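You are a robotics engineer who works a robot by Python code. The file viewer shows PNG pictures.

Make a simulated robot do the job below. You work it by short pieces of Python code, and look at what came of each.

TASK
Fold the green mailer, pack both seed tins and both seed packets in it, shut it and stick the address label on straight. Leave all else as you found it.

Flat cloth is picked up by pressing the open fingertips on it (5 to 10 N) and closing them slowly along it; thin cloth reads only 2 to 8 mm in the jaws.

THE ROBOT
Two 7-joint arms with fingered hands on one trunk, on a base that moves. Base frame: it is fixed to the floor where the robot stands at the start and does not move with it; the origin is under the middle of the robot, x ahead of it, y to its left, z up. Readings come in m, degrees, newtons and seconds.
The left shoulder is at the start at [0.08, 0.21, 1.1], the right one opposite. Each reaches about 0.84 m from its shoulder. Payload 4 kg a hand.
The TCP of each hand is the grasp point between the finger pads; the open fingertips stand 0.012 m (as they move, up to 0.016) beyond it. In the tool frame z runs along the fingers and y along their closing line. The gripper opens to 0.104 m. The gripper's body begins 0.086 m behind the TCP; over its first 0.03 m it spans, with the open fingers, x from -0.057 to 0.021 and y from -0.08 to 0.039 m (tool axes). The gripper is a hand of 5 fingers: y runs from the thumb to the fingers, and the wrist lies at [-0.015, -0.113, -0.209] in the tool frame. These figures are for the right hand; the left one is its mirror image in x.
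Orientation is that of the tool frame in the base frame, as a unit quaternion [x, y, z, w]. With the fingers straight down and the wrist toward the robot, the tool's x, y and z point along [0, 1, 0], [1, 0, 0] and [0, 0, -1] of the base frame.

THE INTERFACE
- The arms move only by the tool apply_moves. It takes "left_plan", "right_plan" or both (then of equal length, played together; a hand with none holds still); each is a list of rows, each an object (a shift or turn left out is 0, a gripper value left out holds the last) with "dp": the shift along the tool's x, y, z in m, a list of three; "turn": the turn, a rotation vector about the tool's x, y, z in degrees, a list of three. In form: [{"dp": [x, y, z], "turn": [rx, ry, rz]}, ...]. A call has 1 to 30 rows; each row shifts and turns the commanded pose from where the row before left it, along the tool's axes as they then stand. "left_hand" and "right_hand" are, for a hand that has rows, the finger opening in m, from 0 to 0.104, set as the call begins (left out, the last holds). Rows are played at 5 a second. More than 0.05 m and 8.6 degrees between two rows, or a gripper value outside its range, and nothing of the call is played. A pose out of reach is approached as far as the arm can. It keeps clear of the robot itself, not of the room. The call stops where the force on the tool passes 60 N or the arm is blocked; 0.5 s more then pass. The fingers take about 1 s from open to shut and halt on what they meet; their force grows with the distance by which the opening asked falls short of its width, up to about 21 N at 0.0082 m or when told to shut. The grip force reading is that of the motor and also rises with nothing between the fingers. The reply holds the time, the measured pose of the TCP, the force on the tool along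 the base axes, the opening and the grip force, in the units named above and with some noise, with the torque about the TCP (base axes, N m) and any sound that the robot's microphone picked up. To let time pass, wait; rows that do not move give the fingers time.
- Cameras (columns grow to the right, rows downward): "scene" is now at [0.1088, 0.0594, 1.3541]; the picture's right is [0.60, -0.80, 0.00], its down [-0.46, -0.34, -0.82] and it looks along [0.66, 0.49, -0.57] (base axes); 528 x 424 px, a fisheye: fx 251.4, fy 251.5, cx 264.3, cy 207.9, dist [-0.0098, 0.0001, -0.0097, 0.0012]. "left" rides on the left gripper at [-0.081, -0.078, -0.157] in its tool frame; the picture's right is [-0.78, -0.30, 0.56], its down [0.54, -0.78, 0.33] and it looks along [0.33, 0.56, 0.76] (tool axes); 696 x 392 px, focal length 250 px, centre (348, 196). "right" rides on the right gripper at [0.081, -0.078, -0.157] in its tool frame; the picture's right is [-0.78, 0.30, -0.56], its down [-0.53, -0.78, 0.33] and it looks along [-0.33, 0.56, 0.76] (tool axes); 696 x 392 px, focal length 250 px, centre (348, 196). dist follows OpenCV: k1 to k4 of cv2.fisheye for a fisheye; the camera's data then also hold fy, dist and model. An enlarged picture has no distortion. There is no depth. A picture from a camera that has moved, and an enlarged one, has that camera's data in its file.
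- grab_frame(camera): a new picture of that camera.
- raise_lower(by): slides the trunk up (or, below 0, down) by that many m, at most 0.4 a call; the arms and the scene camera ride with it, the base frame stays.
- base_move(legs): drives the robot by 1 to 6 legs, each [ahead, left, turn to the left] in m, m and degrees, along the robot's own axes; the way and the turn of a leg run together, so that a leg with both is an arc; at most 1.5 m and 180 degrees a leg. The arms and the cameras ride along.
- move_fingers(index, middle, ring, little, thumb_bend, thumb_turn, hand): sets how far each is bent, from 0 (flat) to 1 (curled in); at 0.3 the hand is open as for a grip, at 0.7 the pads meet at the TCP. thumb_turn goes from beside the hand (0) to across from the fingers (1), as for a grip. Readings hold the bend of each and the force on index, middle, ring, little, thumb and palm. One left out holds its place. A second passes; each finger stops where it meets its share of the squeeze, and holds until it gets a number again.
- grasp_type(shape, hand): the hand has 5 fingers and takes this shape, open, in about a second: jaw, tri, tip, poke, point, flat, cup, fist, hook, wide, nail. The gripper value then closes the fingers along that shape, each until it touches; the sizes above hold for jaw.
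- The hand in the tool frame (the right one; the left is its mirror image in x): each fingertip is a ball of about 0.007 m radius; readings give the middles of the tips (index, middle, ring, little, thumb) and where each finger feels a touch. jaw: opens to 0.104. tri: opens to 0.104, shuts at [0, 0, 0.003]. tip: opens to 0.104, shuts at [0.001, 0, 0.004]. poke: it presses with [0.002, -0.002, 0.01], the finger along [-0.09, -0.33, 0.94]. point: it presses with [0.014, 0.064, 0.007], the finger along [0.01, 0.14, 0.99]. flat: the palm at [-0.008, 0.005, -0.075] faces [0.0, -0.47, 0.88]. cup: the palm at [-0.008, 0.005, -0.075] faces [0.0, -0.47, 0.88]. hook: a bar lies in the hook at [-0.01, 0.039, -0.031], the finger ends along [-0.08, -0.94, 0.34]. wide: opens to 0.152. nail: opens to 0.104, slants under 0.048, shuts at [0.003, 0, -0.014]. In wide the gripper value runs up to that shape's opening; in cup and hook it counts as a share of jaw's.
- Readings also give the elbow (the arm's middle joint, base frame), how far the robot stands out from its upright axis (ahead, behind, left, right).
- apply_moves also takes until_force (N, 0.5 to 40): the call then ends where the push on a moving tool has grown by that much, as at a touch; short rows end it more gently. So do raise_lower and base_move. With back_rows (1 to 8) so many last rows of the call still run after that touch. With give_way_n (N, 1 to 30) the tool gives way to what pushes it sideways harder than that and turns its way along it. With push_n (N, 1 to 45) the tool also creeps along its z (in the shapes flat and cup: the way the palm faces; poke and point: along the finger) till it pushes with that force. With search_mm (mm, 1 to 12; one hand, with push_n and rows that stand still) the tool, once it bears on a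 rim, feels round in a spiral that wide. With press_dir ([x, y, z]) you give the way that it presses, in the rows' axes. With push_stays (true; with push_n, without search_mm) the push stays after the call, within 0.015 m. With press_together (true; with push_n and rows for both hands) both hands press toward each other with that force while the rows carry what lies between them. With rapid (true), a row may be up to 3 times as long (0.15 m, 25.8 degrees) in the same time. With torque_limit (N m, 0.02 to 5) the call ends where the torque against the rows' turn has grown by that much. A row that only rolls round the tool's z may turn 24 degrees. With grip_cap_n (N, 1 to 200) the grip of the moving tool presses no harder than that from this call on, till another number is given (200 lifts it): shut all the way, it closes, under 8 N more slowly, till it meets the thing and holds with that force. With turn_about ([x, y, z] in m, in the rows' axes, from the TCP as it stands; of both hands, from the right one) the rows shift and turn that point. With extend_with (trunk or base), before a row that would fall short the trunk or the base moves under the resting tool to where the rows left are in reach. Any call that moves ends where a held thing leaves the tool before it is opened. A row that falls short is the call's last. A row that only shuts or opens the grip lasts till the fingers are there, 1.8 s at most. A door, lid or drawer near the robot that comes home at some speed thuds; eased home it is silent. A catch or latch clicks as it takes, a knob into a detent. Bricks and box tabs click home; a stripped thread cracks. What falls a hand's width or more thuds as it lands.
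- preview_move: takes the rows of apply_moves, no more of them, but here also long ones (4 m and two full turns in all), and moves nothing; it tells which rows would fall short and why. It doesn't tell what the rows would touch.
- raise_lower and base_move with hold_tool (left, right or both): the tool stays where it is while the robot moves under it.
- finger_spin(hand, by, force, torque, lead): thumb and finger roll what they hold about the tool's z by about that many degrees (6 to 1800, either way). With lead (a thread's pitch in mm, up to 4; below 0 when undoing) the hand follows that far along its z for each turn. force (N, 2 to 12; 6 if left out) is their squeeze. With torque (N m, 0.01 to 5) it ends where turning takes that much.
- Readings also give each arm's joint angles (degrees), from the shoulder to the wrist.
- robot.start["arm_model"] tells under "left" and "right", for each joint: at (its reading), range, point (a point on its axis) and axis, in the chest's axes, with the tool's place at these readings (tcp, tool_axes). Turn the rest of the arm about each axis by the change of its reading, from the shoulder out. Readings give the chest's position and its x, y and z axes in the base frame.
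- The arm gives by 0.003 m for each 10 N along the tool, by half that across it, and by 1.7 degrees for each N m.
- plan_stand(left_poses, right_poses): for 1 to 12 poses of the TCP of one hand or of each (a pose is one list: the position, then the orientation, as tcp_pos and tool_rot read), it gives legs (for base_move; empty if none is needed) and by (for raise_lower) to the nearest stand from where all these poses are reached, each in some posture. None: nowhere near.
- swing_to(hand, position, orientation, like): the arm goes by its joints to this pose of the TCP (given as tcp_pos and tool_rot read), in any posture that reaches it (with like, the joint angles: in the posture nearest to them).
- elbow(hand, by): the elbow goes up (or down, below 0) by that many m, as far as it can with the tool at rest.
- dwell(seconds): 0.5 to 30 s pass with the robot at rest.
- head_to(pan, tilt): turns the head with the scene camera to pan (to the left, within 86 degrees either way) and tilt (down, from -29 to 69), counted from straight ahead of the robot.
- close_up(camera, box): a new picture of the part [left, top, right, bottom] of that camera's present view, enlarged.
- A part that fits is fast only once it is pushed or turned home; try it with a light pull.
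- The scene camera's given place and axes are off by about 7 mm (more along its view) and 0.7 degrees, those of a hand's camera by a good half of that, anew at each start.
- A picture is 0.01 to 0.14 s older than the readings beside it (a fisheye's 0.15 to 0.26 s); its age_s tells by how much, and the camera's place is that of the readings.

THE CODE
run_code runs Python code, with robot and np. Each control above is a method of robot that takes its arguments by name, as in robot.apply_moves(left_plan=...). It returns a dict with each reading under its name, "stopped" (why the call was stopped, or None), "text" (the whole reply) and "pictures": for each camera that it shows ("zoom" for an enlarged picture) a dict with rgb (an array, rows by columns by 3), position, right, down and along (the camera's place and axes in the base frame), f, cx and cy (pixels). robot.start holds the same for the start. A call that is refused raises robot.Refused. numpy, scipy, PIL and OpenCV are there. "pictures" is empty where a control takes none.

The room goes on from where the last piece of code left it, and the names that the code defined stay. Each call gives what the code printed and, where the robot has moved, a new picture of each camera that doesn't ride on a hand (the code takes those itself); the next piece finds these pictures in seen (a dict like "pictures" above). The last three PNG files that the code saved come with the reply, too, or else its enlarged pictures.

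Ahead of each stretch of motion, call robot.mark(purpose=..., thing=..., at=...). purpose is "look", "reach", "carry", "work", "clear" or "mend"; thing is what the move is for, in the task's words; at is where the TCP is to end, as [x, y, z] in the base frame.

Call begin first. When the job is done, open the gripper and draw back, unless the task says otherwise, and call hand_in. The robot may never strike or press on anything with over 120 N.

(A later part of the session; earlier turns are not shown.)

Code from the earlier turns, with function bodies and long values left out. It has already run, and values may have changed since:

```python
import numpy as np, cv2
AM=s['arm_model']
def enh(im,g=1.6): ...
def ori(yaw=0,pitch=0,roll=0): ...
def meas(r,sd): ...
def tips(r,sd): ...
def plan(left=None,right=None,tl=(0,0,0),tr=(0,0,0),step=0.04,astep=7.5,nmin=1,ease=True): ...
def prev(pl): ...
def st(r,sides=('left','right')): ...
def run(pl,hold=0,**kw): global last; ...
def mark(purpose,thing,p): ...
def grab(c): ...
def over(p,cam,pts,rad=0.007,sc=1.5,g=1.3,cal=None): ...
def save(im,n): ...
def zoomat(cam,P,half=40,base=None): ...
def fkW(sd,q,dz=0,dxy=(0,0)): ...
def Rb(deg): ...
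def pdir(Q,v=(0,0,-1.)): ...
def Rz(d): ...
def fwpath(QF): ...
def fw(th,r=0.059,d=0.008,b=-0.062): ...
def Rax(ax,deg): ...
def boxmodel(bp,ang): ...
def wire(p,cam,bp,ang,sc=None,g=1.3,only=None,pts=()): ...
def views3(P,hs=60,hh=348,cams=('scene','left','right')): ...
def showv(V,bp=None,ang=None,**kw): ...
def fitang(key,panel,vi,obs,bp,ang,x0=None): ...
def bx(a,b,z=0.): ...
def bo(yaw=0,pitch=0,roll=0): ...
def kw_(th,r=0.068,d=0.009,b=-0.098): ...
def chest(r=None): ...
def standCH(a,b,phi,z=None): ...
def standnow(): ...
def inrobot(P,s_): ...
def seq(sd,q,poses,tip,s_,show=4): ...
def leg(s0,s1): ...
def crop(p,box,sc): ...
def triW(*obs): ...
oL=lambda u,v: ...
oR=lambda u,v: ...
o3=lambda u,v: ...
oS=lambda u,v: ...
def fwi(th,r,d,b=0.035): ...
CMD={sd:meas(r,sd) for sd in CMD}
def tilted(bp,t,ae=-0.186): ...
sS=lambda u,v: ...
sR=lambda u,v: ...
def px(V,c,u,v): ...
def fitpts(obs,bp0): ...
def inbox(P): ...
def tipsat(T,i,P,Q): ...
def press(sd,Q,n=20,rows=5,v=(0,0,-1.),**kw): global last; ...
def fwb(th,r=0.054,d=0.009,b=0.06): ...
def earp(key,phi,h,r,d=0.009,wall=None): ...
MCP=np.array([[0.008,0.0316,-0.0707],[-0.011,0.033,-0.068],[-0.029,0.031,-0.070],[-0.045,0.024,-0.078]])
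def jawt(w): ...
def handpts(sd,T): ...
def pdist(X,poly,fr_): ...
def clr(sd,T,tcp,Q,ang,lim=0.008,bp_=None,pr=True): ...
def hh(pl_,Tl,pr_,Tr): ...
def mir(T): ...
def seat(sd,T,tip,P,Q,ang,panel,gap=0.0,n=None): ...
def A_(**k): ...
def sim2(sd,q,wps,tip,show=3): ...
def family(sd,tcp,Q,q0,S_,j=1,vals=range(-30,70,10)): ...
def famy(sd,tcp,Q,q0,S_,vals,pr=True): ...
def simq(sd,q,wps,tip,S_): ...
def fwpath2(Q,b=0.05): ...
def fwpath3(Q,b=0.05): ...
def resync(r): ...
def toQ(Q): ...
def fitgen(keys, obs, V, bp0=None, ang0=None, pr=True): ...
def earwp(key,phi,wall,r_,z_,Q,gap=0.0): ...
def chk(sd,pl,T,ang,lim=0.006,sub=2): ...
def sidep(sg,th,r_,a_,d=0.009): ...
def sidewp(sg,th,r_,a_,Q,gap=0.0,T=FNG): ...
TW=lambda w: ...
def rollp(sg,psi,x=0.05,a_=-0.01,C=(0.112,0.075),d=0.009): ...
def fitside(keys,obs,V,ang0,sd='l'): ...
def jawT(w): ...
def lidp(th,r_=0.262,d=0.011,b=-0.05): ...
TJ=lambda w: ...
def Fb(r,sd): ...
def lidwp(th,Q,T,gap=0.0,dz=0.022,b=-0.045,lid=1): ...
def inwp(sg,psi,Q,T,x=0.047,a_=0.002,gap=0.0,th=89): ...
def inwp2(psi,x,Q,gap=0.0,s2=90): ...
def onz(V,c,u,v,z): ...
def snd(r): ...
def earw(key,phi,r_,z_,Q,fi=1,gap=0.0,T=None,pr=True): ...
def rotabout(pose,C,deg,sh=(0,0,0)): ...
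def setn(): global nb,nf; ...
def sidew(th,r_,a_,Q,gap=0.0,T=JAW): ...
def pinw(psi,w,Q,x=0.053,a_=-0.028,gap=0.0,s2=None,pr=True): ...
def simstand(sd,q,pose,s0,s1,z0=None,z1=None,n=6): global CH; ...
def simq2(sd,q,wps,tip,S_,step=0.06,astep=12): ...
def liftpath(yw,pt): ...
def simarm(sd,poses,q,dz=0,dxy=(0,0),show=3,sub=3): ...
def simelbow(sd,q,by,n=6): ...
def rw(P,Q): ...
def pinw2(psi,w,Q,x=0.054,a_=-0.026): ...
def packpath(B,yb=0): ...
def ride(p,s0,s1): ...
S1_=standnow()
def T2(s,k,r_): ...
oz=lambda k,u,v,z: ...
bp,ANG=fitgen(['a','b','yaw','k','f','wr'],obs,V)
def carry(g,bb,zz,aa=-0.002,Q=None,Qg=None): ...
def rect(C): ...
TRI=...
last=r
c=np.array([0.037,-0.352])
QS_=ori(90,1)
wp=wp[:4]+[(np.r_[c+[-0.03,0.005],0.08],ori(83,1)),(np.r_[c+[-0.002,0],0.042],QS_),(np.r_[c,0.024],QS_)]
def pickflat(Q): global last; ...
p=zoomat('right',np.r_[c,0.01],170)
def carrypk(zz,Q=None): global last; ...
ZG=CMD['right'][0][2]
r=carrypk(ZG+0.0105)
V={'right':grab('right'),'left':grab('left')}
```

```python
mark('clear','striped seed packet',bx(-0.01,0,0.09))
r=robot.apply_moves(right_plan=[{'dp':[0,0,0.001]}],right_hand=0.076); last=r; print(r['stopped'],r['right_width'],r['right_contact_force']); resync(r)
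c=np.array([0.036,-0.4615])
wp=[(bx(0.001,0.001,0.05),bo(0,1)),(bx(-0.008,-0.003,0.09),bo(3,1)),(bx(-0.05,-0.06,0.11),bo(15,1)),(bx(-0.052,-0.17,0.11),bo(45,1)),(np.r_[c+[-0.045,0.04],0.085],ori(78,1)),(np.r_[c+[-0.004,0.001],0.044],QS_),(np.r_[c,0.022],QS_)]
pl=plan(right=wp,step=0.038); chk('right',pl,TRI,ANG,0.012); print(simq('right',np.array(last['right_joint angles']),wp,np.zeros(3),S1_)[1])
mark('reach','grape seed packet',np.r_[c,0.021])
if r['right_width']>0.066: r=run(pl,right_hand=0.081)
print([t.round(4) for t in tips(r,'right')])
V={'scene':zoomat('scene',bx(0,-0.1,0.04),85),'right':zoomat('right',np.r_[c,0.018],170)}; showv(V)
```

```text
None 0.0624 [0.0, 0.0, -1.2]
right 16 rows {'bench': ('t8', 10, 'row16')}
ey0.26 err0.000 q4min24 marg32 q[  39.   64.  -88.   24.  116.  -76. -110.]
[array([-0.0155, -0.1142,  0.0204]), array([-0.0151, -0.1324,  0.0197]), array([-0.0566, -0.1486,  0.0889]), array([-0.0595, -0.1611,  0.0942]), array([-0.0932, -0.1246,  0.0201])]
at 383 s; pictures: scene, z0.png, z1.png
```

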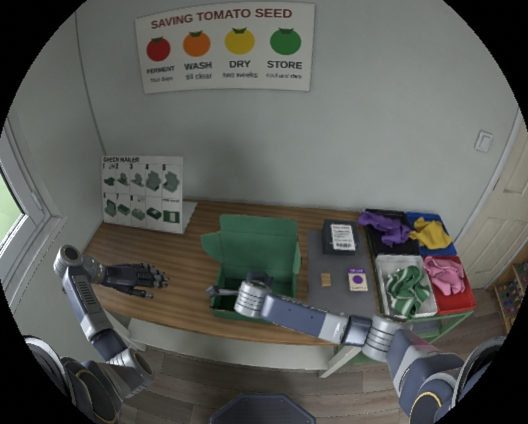

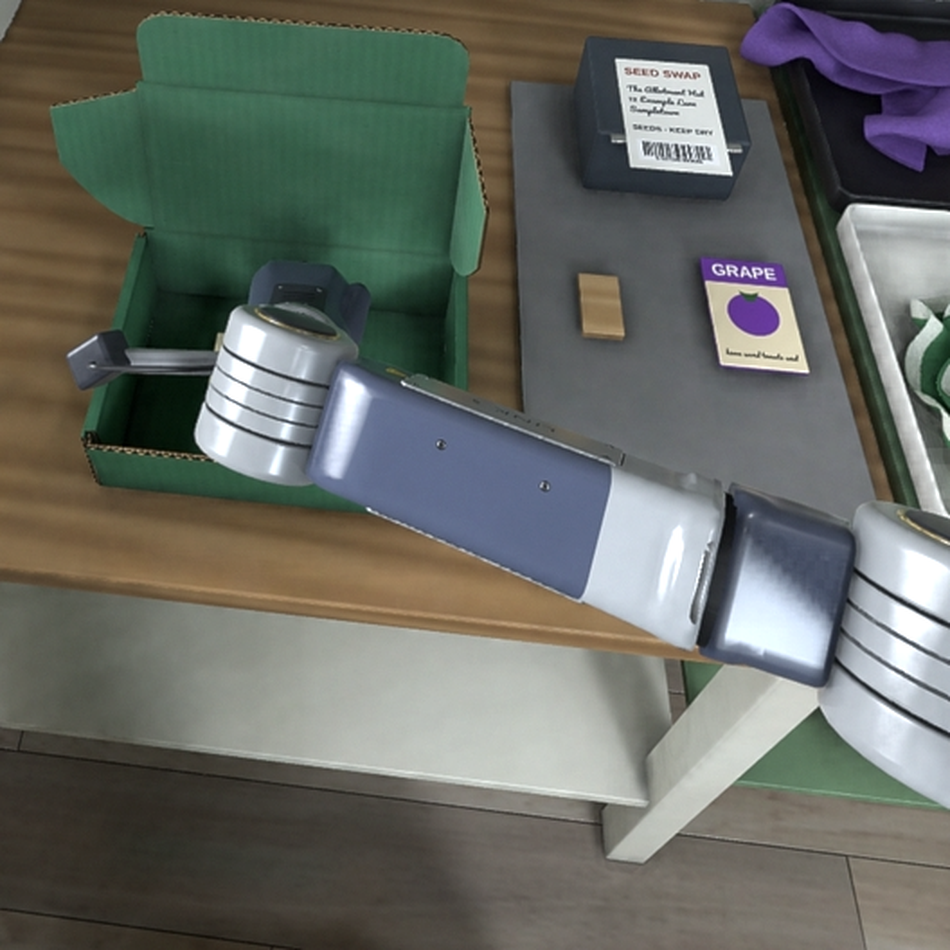

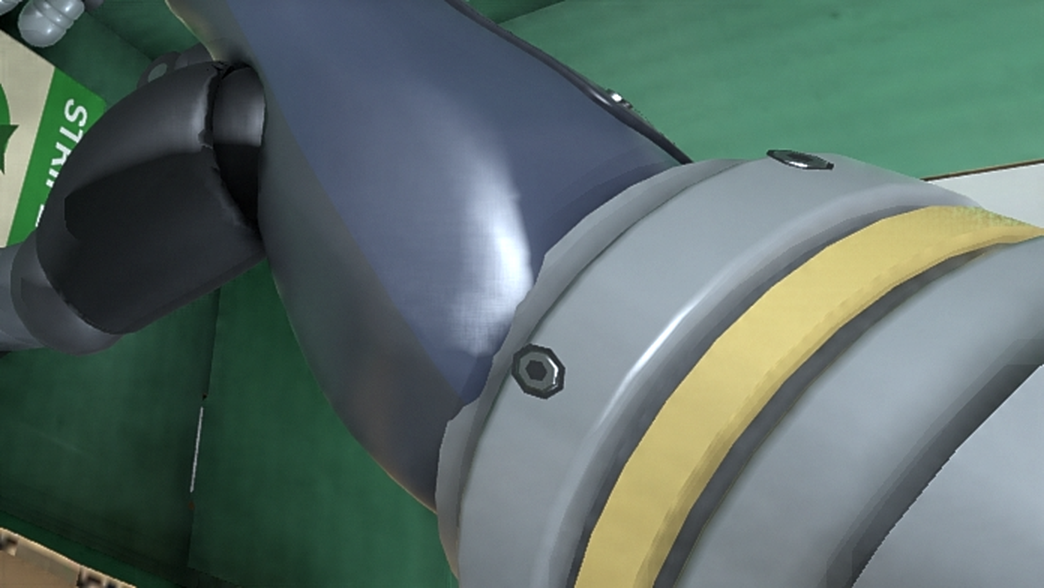

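```python
r=run(pl,right_hand=0.079)
print([t.round(4) for t in tips(r,'right')])
V={'scene':zoomat('scene',bx(0,-0.1,0.04),85),'right':zoomat('right',np.r_[c,0.018],170)}; showv(V)
Zl=zoomat('right',np.array([0.13,-0.41,0.08]),170); save(over(Zl,'right',[]),'z2.png')
```

```text
t 386.9 stopped: None
  right p [ 0.0332 -0.4616  0.0197] err [-2.8 -0.1 -2.3] 0.4deg F [-0.7 -0.6  0. ] w 0.0816 ff [0.0, 0.1, 0.1, 0.1, 0.0, 0.0] q [41.3, 63.9, -90.2, 27.3, 117.2, -75.0, -108.9] elb [-0.23 -0.57  0.34]
  + right joints allow a turn about the tool's z of [50.0, -10.0]
[array([ 0.0244, -0.4146,  0.0164]), array([ 0.0429, -0.4145,  0.0171]), array([ 0.0578, -0.4699,  0.0758]), array([ 0.069 , -0.4722,  0.0817]), array([ 0.0334, -0.5091,  0.0155])]
at 387 s; pictures: scene, z0.png, z1.png, z2.png
```

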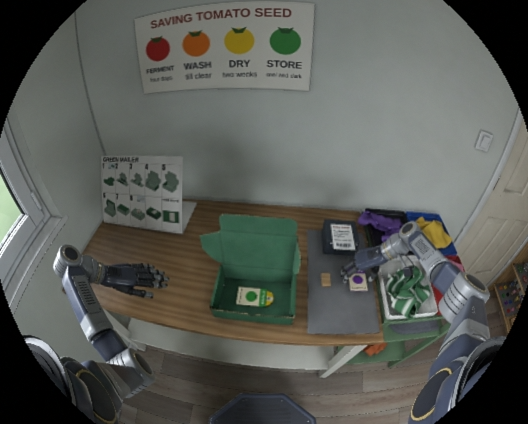

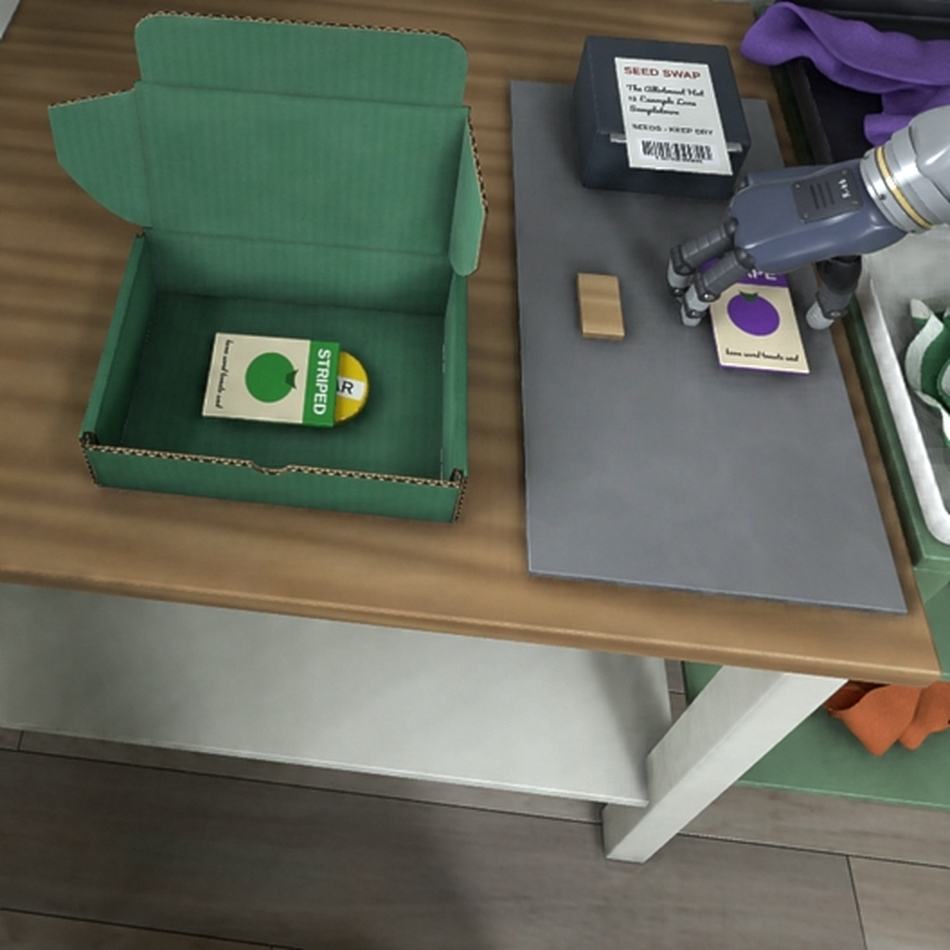

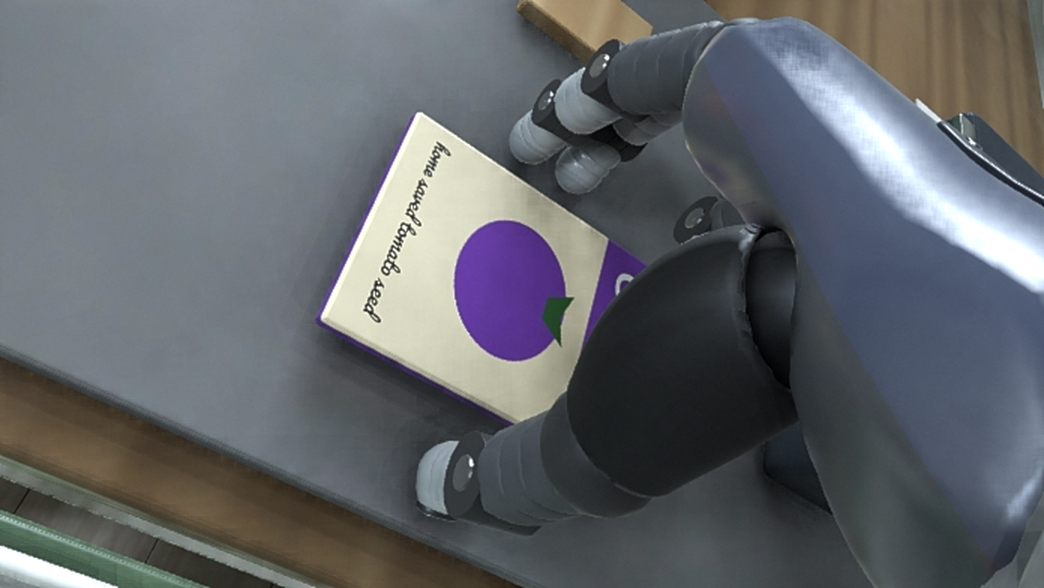

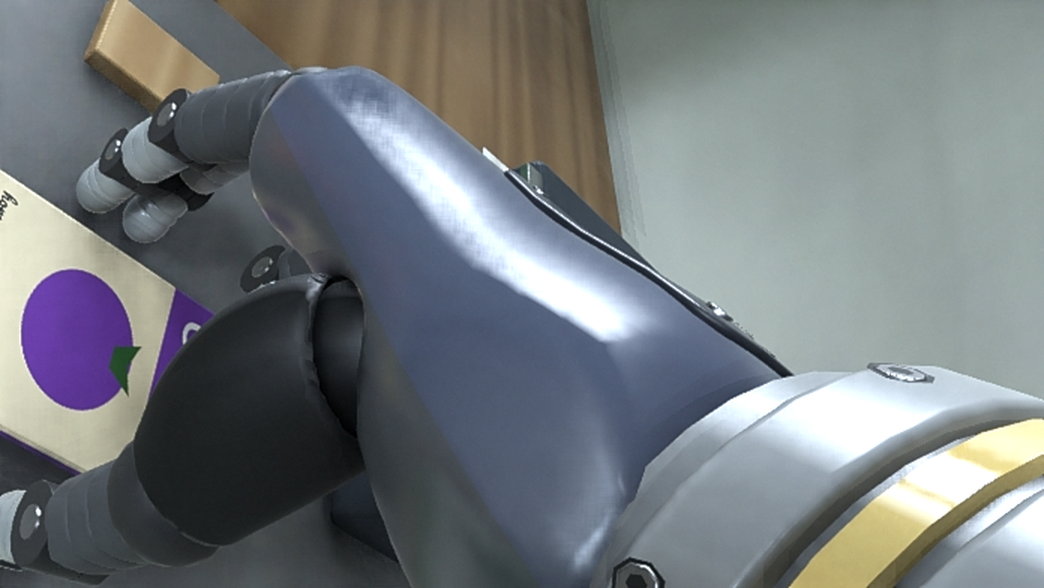

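```python
r=robot.apply_moves(right_plan=[{}],right_hand=0.0,grip_cap_n=6); last=r; resync(r); CMD['right']=(CMD['right'][0],QS_); st(r,['right']); print(r['right_gripper_force'])
if 0.053<r['right_width']<0.066 and r['right_gripper_force']>3:
    mark('carry','grape seed packet',bx(0.001,0.001,0.027))
    r=carrypk(0.030)
V={'right':grab('right'),'left':zoomat('left',bx(0,0,0.03),120)}; showv(V)
```

```text
t 389.2 stopped: None
  right p [ 0.033  -0.4606  0.0215] err [0. 0. 0.] 0.4deg F [-0.1  0.2  0.8] w 0.0585 ff [2.6, 2.6, 0.0, 0.0, 5.4, 0.0] q [41.3, 63.9, -90.3, 27.6, 117.1, -74.8, -108.6] elb [-0.24 -0.57  0.34]
  + left_mean force [0.01, -0.06, -0.09]
  + right_mean force [-0.12, 0.01, 0.06]
  + right_touch [[0.0093, 0.0272, 0.0042], [-0.0084, 0.0267, 0.004], None, None, [0.0003, -0.0349, 0.0029]]
  + right joints allow a turn about the tool's z of [50.0, -10.0]
6.4
right 18 rows {}
t 394.0 stopped: None
  right p [-0.0507 -0.1265  0.0353] err [ 2.6 -1.1  0.3] 0.4deg F [ 0.6 -0.1 -0.6] w 0.0583 ff [2.6, 2.6, 0.0, 0.0, 5.0, 0.0] q [10.4, 40.7, -82.3, 78.5, 3.1, -75.4, 78.0] elb [-0.25 -0.44  0.25]
  + right_touch [[0.0089, 0.0264, 0.0033], [-0.0091, 0.0272, 0.0028], None, None, [0.0, -0.0354, 0.0028]]
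  + right joints allow a turn about the tool's z of [100.0, -70.0]
6.6
t 395.7 stopped: stopped in row 4 (right hand): the force on the tool changed by as much as was asked; the commanded pose now lies on the row's line, as far along as the tool got
  right p [-0.0494 -0.127   0.0263] err [0. 0. 0.] 0.4deg F [ 0.4 -0.2  1.1] w 0.0581 ff [2.5, 2.5, 0.0, 0.0, 5.0, 0.1] q [10.1, 40.2, -82.3, 77.2, 2.6, -74.3, 78.3] elb [-0.25 -0.43  0.24]
  + right_touch [[0.0087, 0.0274, 0.0042], [-0.0092, 0.0272, 0.0041], None, None, [0.001, -0.0349, 0.0029]]
  + right joints allow a turn about the tool's z of [100.0, -70.0]
  + stopped in row 4 (right hand) the force on the tool changed by as much as was asked; the commanded pose now lies on the row's line, as far along as the tool got
at 396 s; pictures: scene, z0.png, z1.png
```

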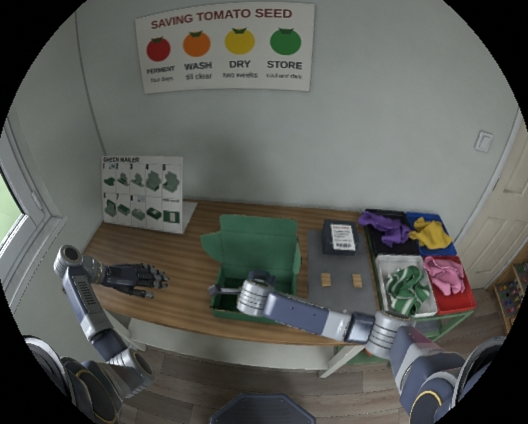

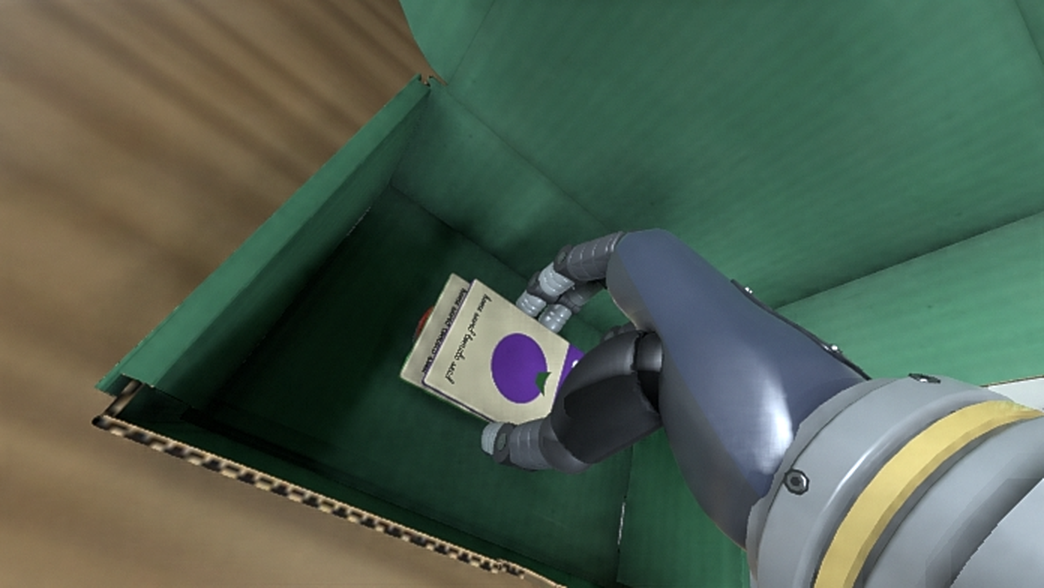

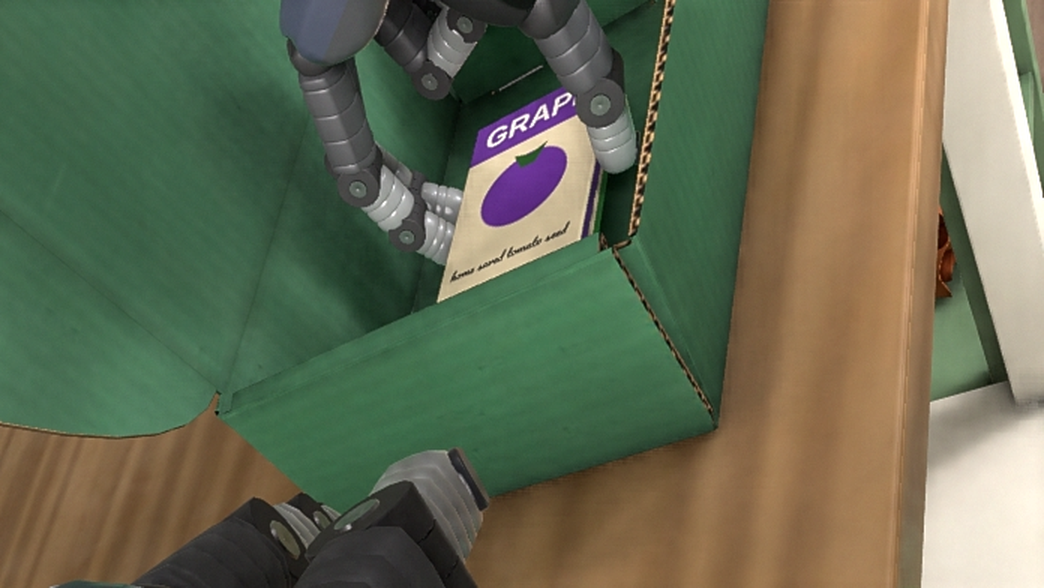

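```python
V=views3(bx(0,0,0.1),hs=110)
showv(V)
```

```text
at 396 s; pictures: z0.png, z1.png, z2.png
```

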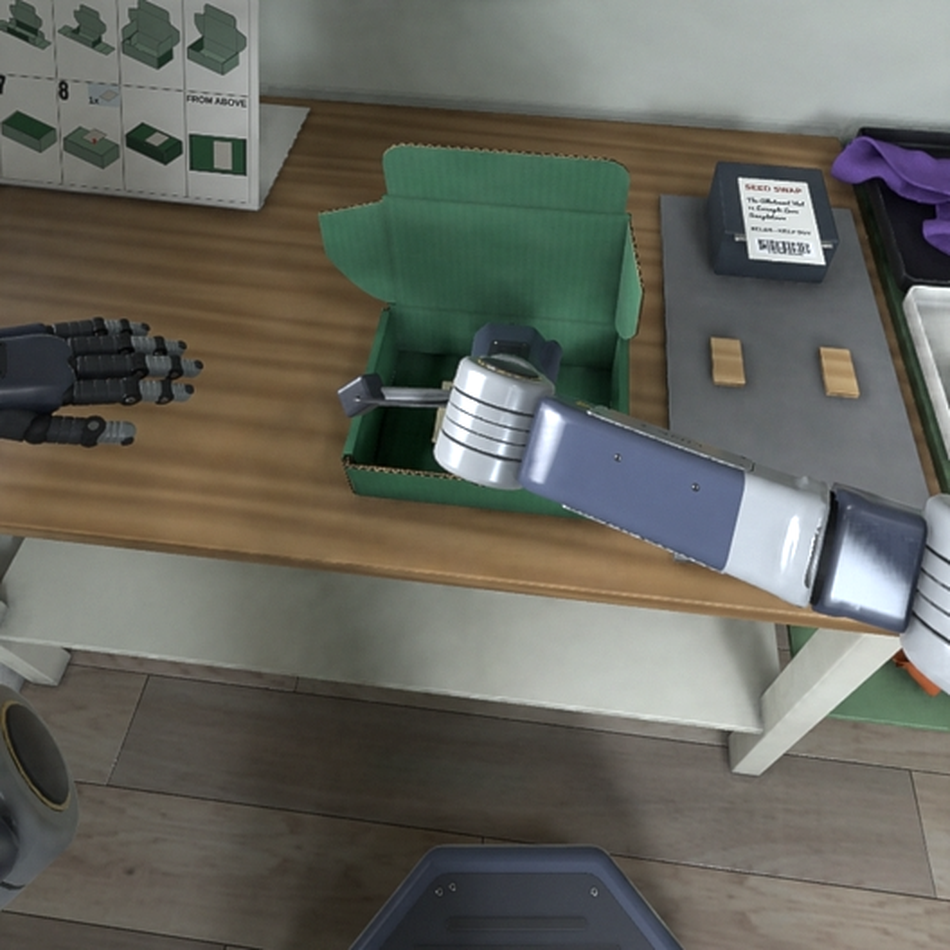

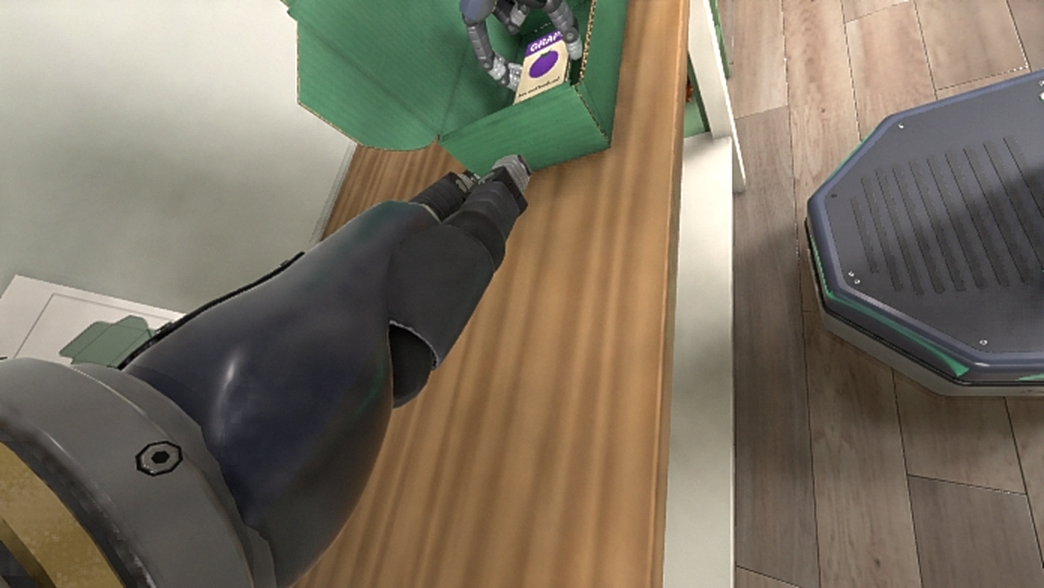

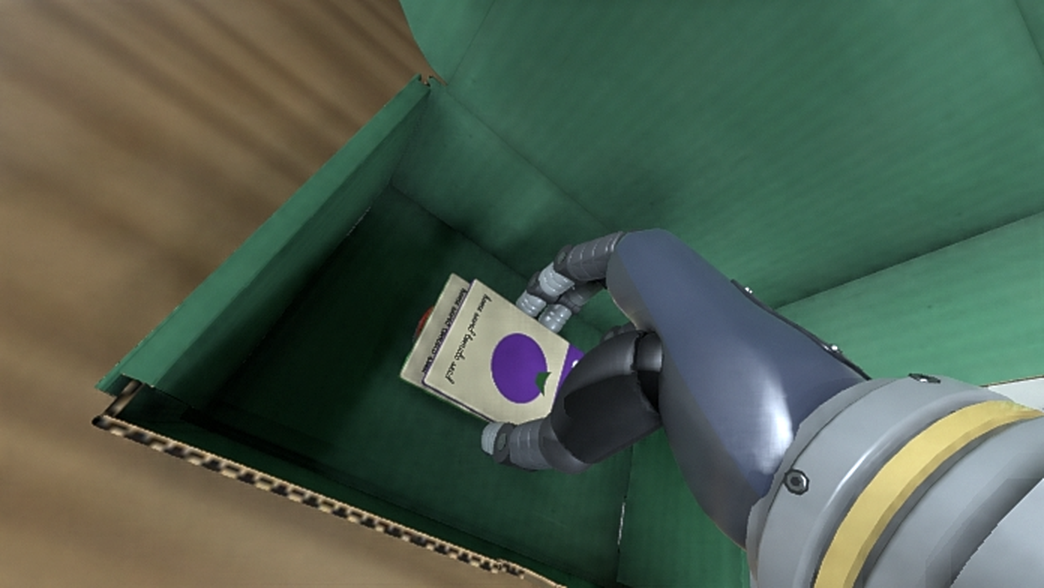

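```python
print(MCP); print(AM['left']['range'],AM['right']['range'])
z=zoomat('scene',(0.2,0.35,0.13),55); save(enh(z['rgb'],1.3),'z0.png')
```

```text
[[ 0.008   0.0316 -0.0707]
 [-0.011   0.033  -0.068 ]
 [-0.029   0.031  -0.07  ]
 [-0.045   0.024  -0.078 ]]
[[-107.0, 107.0], [-66.0, 124.0], [-147.0, 147.0], [2.0, 147.0], [-164.0, 164.0], [-115.0, 115.0], [-172.0, 172.0]] [[-107.0, 107.0], [-66.0, 124.0], [-147.0, 147.0], [2.0, 147.0], [-164.0, 164.0], [-115.0, 115.0], [-172.0, 172.0]]
at 396 s; pictures: z0.png
```

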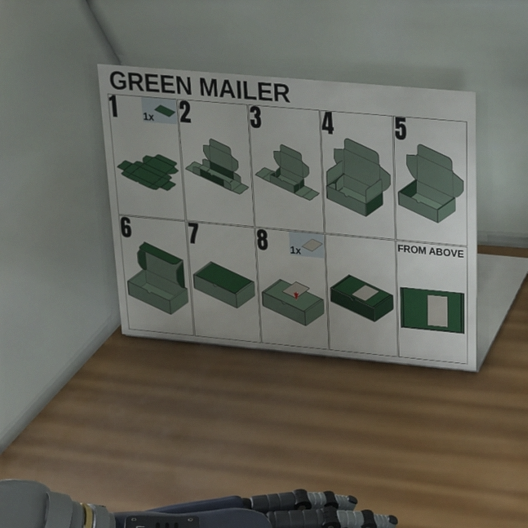

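```python
CH=None; setn()
def Qp(Rp_,rho,tau,sg=1):
    s_,b_,d_=Rp_.T; r_,t_=np.radians([rho,tau]); u=np.cos(r_)*s_+sg*np.sin(r_)*b_
    z=-np.cos(t_)*u+np.sin(t_)*d_; y=-np.cos(t_)*d_-np.sin(t_)*u
    return np.c_[np.cross(y,z),y,z]
def onp(panel,ang,x,y,z=0.):
    o,Rm=boxmodel(bp,ang)[1][panel]; return o+Rm@np.array([x,y,z]),Rm
TP=np.array([0,0,0.003])
def tuckw(t,rho=58,tau=15,back=0.,lead=0.,r_=0.044,b_=0.074):
    P,Rm=onp('tuck',A_(t=t),r_+back*np.cos(np.radians(rho)),b_+back*np.sin(np.radians(rho)))
    return P,Qp(onp('tuck',A_(t=t+lead),0,0)[1],rho,tau)
S1_=standnow(); print(S1_)
qL=np.array(last['left_joint angles']); qR=np.array(last['right_joint angles'])
RH=(bx(0.003,0,0.013),bo(0,1))
for rho,tau in ((58,15),(58,5),(45,15),(70,10)):
    print(rho,tau)
    q,s_=simq('left',qL,[tuckw(0,rho,tau,0.07),tuckw(0,rho,tau)],TP,S1_); print(' ',s_)
    for t in (35,70,105):
        q,s_=simq('left',q,[tuckw(t,rho,tau)],TP,S1_); P,Q=tuckw(t,rho,tau)
        print(' ',t,s_,clr('left',mir(jawT(0.002)),P-Q@TP,Q,A_(t=t),0.012),hh((P-Q@TP,Q),mir(jawT(0.002)),RH,TRI),fkW('left',q)[2][[3,5]].round(2).tolist())
```

```text
(np.float64(-0.5422640424649133), np.float64(-0.19755878683082834), np.float64(5.781740809554499))
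58 15
  ey0.24 err0.000 q4min47 marg2 q[  9.  49.   3.  59.  56. -94.  10.]
  35 ey0.22 err0.000 q4min62 marg22 q[  8.  31.   9.  78.  68. -81. -20.] {'tuck': ('m7', -1)} ('t5', 'cam', 121) [[-0.35, 0.05, 0.21], [-0.09, 0.15, 0.32]]
  70 ey0.21 err0.000 q4min75 marg35 q[  5.  20.  14.  75.  93. -76. -67.] {'tuck': ('m7', -1)} ('t3', 'cam', 81) [[-0.4, 0.03, 0.19], [-0.13, 0.15, 0.23]]
  105 ey0.21 err0.000 q4min51 marg21 q[   4.   25.   18.   51.  110.  -94. -116.] {'tuck': ('m7', -1)} ('t1', 'cam', 66) [[-0.38, 0.03, 0.2], [-0.11, 0.15, 0.13]]
58 5
  ey0.23 err0.000 q4min57 marg2 q[  6.  41.   7.  72.  52. -88.  13.]
  35 ey0.21 err0.000 q4min74 marg29 q[  4.  23.  13.  84.  72. -72. -23.] {'tuck': ('m7', 0)} ('t4', 'cam', 112) [[-0.38, 0.03, 0.19], [-0.12, 0.14, 0.3]]
  70 ey0.20 err0.000 q4min72 marg41 q[  1.  17.  18.  72. 104. -74. -76.] {'tuck': ('m7', 0)} ('t3', 'cam', 72) [[-0.42, 0.02, 0.18], [-0.14, 0.14, 0.19]]
  105 ey0.20 err0.000 q4min36 marg13 q[   3.   30.   21.   36.  115. -102. -124.] {'tuck': ('m7', 0)} ('l7', 'cam', 65) [[-0.35, 0.03, 0.21], [-0.1, 0.14, 0.1]]
45 15
  ey0.24 err0.000 q4min55 marg2 q[  8.  52.  -3.  63.  48. -96.  13.]
  35 ey0.23 err0.000 q4min67 marg20 q[ 10.  29.   1.  89.  56. -77. -12.] {'tuck': ('m7', -1)} ('t5', 'cam', 121) [[-0.36, 0.05, 0.2], [-0.12, 0.12, 0.36]]
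  70 ey0.21 err0.000 q4min89 marg41 q[  8.  11.   6.  89.  88. -60. -64.] {'tuck': ('m7', -1)} ('t3', 'cam', 72) [[-0.45, 0.02, 0.18], [-0.17, 0.12, 0.25]]
  105 ey0.21 err0.000 q4min62 marg37 q[   5.   14.   10.   62.  122.  -78. -123.] {'tuck': ('m7', -1)} ('t0', 'cam', 42) [[-0.43, 0.02, 0.18], [-0.15, 0.12, 0.13]]
70 10
  ey0.23 err0.000 q4min43 marg2 q[  7.  43.  10.  61.  63. -89.   9.]
  35 ey0.21 err0.000 q4min63 marg27 q[  5.  30.  16.  69.  79. -82. -27.] {'tuck': ('m7', 0)} ('t5', 'cam', 117) [[-0.35, 0.04, 0.21], [-0.09, 0.17, 0.27]]
  70 ey0.21 err0.000 q4min59 marg26 q[  3.  27.  21.  59.  97. -89. -72.] {'tuck': ('m7', 0)} ('t4', 'cam', 86) [[-0.36, 0.03, 0.2], [-0.1, 0.17, 0.19]]
  105 ey0.21 err0.000 q4min28 marg6 q[   7.   38.   21.   28.  101. -109. -119.] {'tuck': ('m7', 0)} ('l7', 'cam', 63) [[-0.31, 0.05, 0.23], [-0.06, 0.17, 0.12]]
at 396 s; pictures: none, as the robot has not moved
```

```python
RHO,TAU=55,15
TW4=mir(jawT(0.04)); TH=TW4[4]
def wingw(phi,s_,r_,gap=0.,rho=RHO,tau=TAU,ang=None):
    a=dict(ang or A_(t=55)); a['wl']=phi
    P,Rw=onp('wl',a,s_,r_,-0.009); Q=Qp(onp('lid',a,0,0)[1],rho,tau)
    return seat('left',TW4,TH,P,Q,a,'wl',gap),Q
def lidang(th,k=90.,**kw): return A_(k=k,lid=180-th-k,**kw)
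def lidw(th,k=90.,s_=0.10,b_=0.078,rho=RHO,tau=TAU,d_=0.003):
    P,Rm=onp('lid',lidang(th,k),s_,b_,d_); return P,Qp(Rm,rho,tau)
q,s_=simq('left',qL,[tuckw(0,RHO,TAU,0.07),tuckw(0,RHO,TAU)]+[tuckw(t,RHO,TAU) for t in (35,70,105)],TP,S1_); print(s_)
for phi,s0,r0 in ((0,0.068,0.047),(30,0.07,0.047),(60,0.078,0.047),(90,0.09,0.046),(110,0.097,0.045),(125,0.10,0.044)):
    P,Q=wingw(phi,s0,r0); q,s_=simq('left',q,[(P,Q)],TH,S1_)
    print(phi,inbox(P).round(3),s_,clr('left',TW4,P-Q@TH,Q,A_(t=55,wl=phi),0.015),hh((P-Q@TH,Q),TW4,RH,TRI))
for th in (90,70,45,28,19):
    P,Q=lidw(th); q,s_=simq('left',q,[(P,Q)],TP,S1_)
    print(th,inbox(P).round(3),s_,clr('left',mir(jawT(0.006)),P-Q@TP,Q,lidang(th,t=55 if th>30 else 103,wl=170,wr=90),0.015),fkW('left',q)[2][[3,5]].round(2).tolist())
```

```text
ey0.21 err0.000 q4min49 marg2 q[   4.   22.   17.   54.  113.  -90. -117.]
0 [0.096 0.154 0.141] ey0.21 err0.000 q4min20 marg27 q[ 17.  59.  -1.  20.  58. -81. -19.] {'wl': ('t6', 0)} ('t8', 'palm', 149)
30 [0.069 0.152 0.145] ey0.28 err0.000 q4min36 marg29 q[ 18.  50.  -2.  36.  58. -86. -13.] {'wl': ('t8', 0)} ('t8', 'palm', 138)
60 [0.049 0.138 0.154] ey0.27 err0.000 q4min47 marg26 q[ 18.  44.  -2.  47.  57. -89.  -8.] {'lid': ('r7', 11), 'wl': ('t8', 0)} ('t8', 'cam', 115)
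90 [0.04  0.131 0.167] ey0.26 err0.000 q4min53 marg25 q[ 17.  42.  -2.  53.  57. -90.  -4.] {'lid': ('m7', 0), 'tuck': ('l7', 14), 'wl': ('m7', 0)} ('t8', 'cam', 102)
110 [0.028 0.138 0.175] ey0.27 err0.000 q4min57 marg22 q[ 19.  40.  -2.  57.  57. -93.  -3.] {'lid': ('r7', -1), 'tuck': ('l7', 7), 'wl': ('r7', -2)} ('t8', 'cam', 93)
125 [0.023 0.122 0.178] ey0.26 err0.000 q4min61 marg22 q[ 17.  38.  -2.  61.  57. -93.  -1.] {'lid': ('r6', -4), 'tuck': ('l7', 1), 'wl': ('m7', -5)} ('t8', 'cam', 83)
90 [0.072 0.078 0.174] ey0.25 err0.000 q4min61 marg26 q[ 12.  38.  -2.  61.  58. -86.  -1.] {'lid': ('m7', -2), 'tuck': ('l7', 5), 'wl': ('t8', 0)} [[-0.32, 0.07, 0.23], [-0.04, 0.15, 0.3]]
70 [0.037 0.078 0.167] ey0.23 err0.000 q4min67 marg31 q[ 14.  24.   1.  76.  65. -79. -19.] {'lid': ('m7', -2), 'tuck': ('l7', 5), 'wl': ('t8', 0)} [[-0.39, 0.05, 0.19], [-0.11, 0.15, 0.26]]
45 [0.002 0.078 0.143] ey0.21 err0.000 q4min77 marg37 q[ 14.  10.   4.  79.  83. -73. -54.] {'lid': ('m7', -2), 'tuck': ('l7', 5), 'wl': ('t8', 0)} [[-0.45, 0.03, 0.18], [-0.18, 0.15, 0.19]]
28 [-0.015  0.078  0.118] ey0.21 err0.000 q4min71 marg38 q[ 14.   6.   6.  71.  97. -77. -82.] {'lid': ('m7', -2), 'tuck': ('t5', 2), 'wl': ('t8', 0)} [[-0.47, 0.02, 0.18], [-0.21, 0.15, 0.13]]
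19 [-0.021  0.078  0.104] ey0.21 err0.000 q4min63 marg34 q[ 14.   7.   7.  63. 104. -81. -97.] {'lid': ('m7', -2), 'tuck': ('t5', 2), 'efl': ('t5', 12), 'sl': ('t5', 9), 's2l': ('t5', 9), 's3l': ('t5', 9), 'wl': ('t8', 0)} [[-0.47, 0.02, 0.18], [-0.21, 0.15, 0.09]]
at 396 s; pictures: none, as the robot has not moved
```

```python
mark('clear','seed packet',CMD['right'][0])
r=robot.apply_moves(right_plan=[{}],right_hand=0.086); last=r; st(r,['right']); print(np.array([inbox(t) for t in tips(r,'right')]).round(3))
mark('work','green mailer (hold it down)',bx(0.003,0,0.013))
r=run(plan(right=[(bx(0.003,0,0.017),bo(0,1))]),until_force=5)
r=press('right',bo(0,1),n=13,rows=4); print(np.array([inbox(t) for t in tips(r,'right')]).round(3),snd(r))
V=views3(bx(0,0,0.1),hs=110); showv(V)
```

```text
t 397.2 stopped: None
  right p [-0.0495 -0.127   0.0261] err [-0.1  0.  -0.2] 0.4deg F [-0.6  0.3  0.1] w 0.0877 ff [0.0, 0.0, 0.1, 0.0, 0.0, 0.0] q [10.1, 40.2, -82.3, 77.2, 2.5, -74.3, 78.3] elb [-0.25 -0.43  0.24]
  + left_mean force [0.06, 0.08, 0.11]
  + right_mean force [0.11, 0.07, 0.22]
  + right joints allow a turn about the tool's z of [100.0, -70.0]
[[ 0.055  0.008  0.023]
 [ 0.055 -0.01   0.023]
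 [-0.003 -0.025  0.084]
 [-0.005 -0.037  0.089]
 [-0.046 -0.     0.023]]
t 397.9 stopped: None
  right p [-0.0533 -0.1258  0.018 ] err [-2.   0.6  1. ] 0.4deg F [-0.5  0.1 -0.8] w 0.0877 ff [0.1, 0.0, 0.0, 0.0, 0.0, 0.0] q [9.7, 39.3, -82.6, 76.1, 1.6, -73.4, 79.1] elb [-0.26 -0.43  0.24]
  + right joints allow a turn about the tool's z of [100.0, -70.0]
t 399.1 stopped: None
  right p [-0.0523 -0.1257  0.0121] err [-0.4 -0.5  7. ] 0.5deg F [-0.8 -1.1 14.1] w 0.0856 ff [0.0, 6.0, 0.1, 0.0, 7.5, 0.0] q [9.4, 39.1, -82.3, 74.8, 1.5, -72.1, 79.0] elb [-0.26 -0.43  0.24]
  + left_mean force [0.24, -0.21, -0.31]
  + right_mean force [0.51, 0.14, 9.3]
  + right_still pressing with 13
  + right_touch [None, [-0.0118, 0.0504, 0.0109], None, None, [0.0025, -0.058, 0.0108]]
  + right joints allow a turn about the tool's z of [90.0, -60.0]
[[ 0.053  0.009  0.009]
 [ 0.052 -0.008  0.01 ]
 [-0.006 -0.025  0.067]
 [-0.008 -0.037  0.074]
 [-0.05  -0.     0.009]] []
at 399 s; pictures: scene, z0.png, z1.png, z2.png
```

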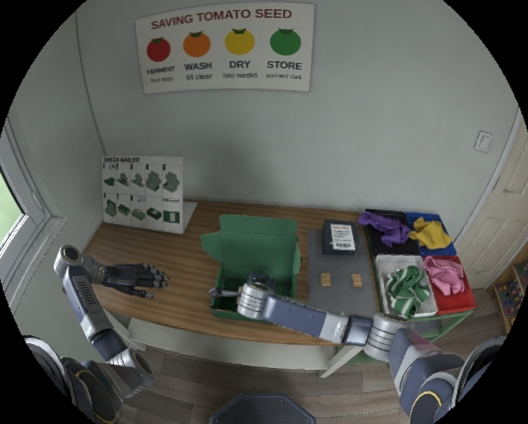

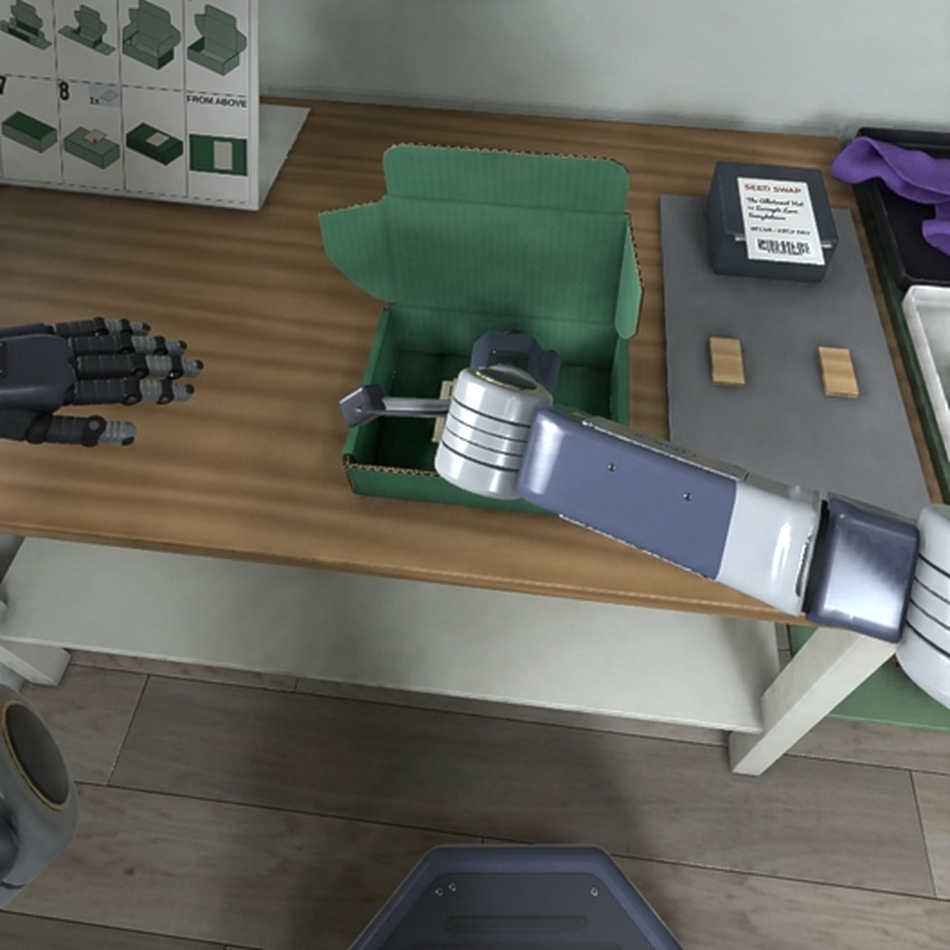

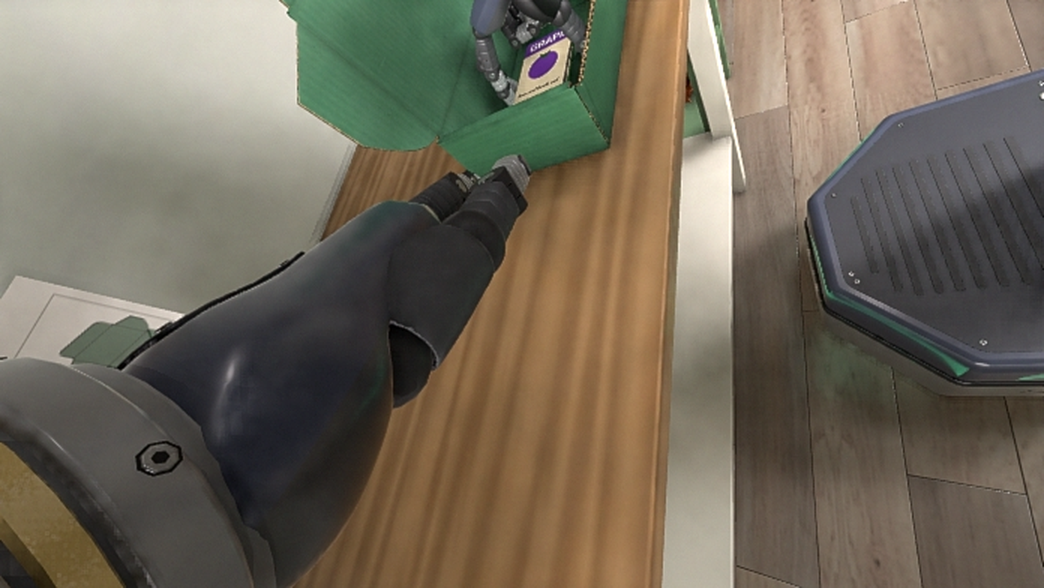

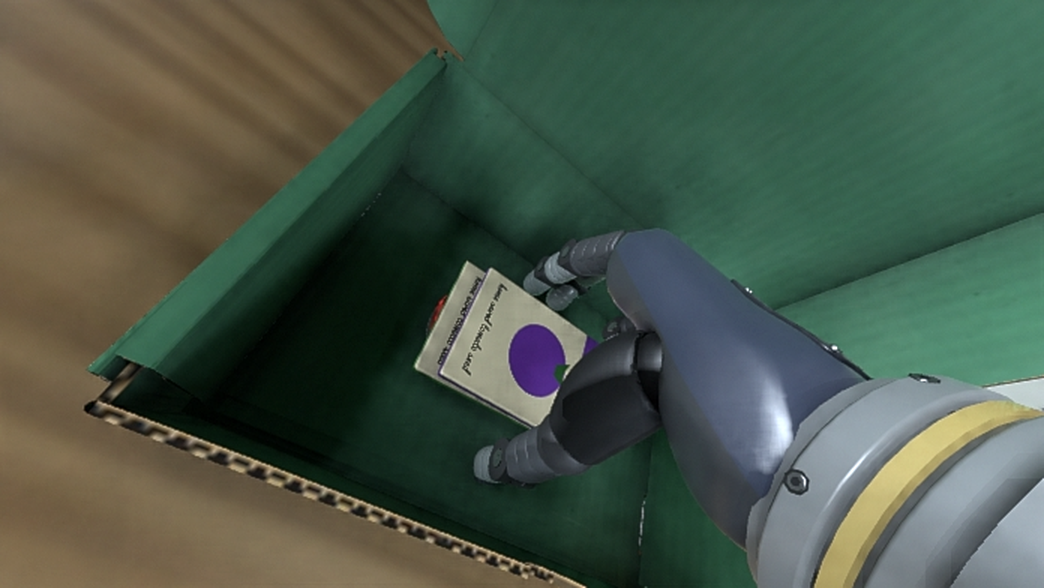

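```python
RH=meas(last,'right')
mark('reach','green mailer (tuck flap)',tuckw(0,RHO,TAU)[0])
pl=plan(left=[tuckw(0,RHO,TAU,0.11),tuckw(0,RHO,TAU,0.055)],tl=TP)
chk('left',pl,TW4,ANG,0.02); r=prev(pl)
```

```text
left 14 rows {}
14 rows: every row is in reach
left fingertips at the last pose, as now bent (base frame): [[0.653, 0.737, 1.098], [0.655, 0.746, 1.074], [0.641, 0.759, 1.06], [0.612, 0.777, 1.054], [0.62, 0.734, 1.142]]
at 399 s; pictures: scene
```

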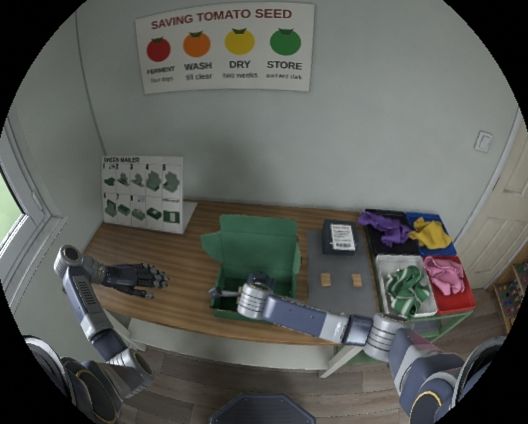

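```python
r=robot.grasp_type(shape='jaw',hand='left'); last=r
r=run(pl,left_hand=0.04); print(r['right_contact_force'],r.get('right_still pressing with'))
V=views3(bx(0,0,0.15),hs=110); showv(V,bp,ANG,only=['lid','tuck','wl','wr','s2l','s2r','front'])
```

```text
t 403.4 stopped: None
  left p [ 0.0403 -0.0028  0.2918] err [-0.3  1.1 -2.1] 0.2deg F [ 0.7  0.5 -0.4] w 0.0383 ff [0.0, 0.0, 0.1, 0.0, 0.1, 0.0] q [17.0, 54.8, -5.0, 57.3, 60.8, -97.0, 11.2] elb [-0.27  0.11  0.29]
  + right_still pressing with 13
  + right_touch [None, [-0.0124, 0.0491, 0.0118], None, None, [0.003, -0.0576, 0.0097]]
  + left joints allow a turn about the tool's z of [60.0, -90.0]
[-0.5, -1.0, 14.0] 13
at 403 s; pictures: scene, z0.png, z1.png, z2.png
```

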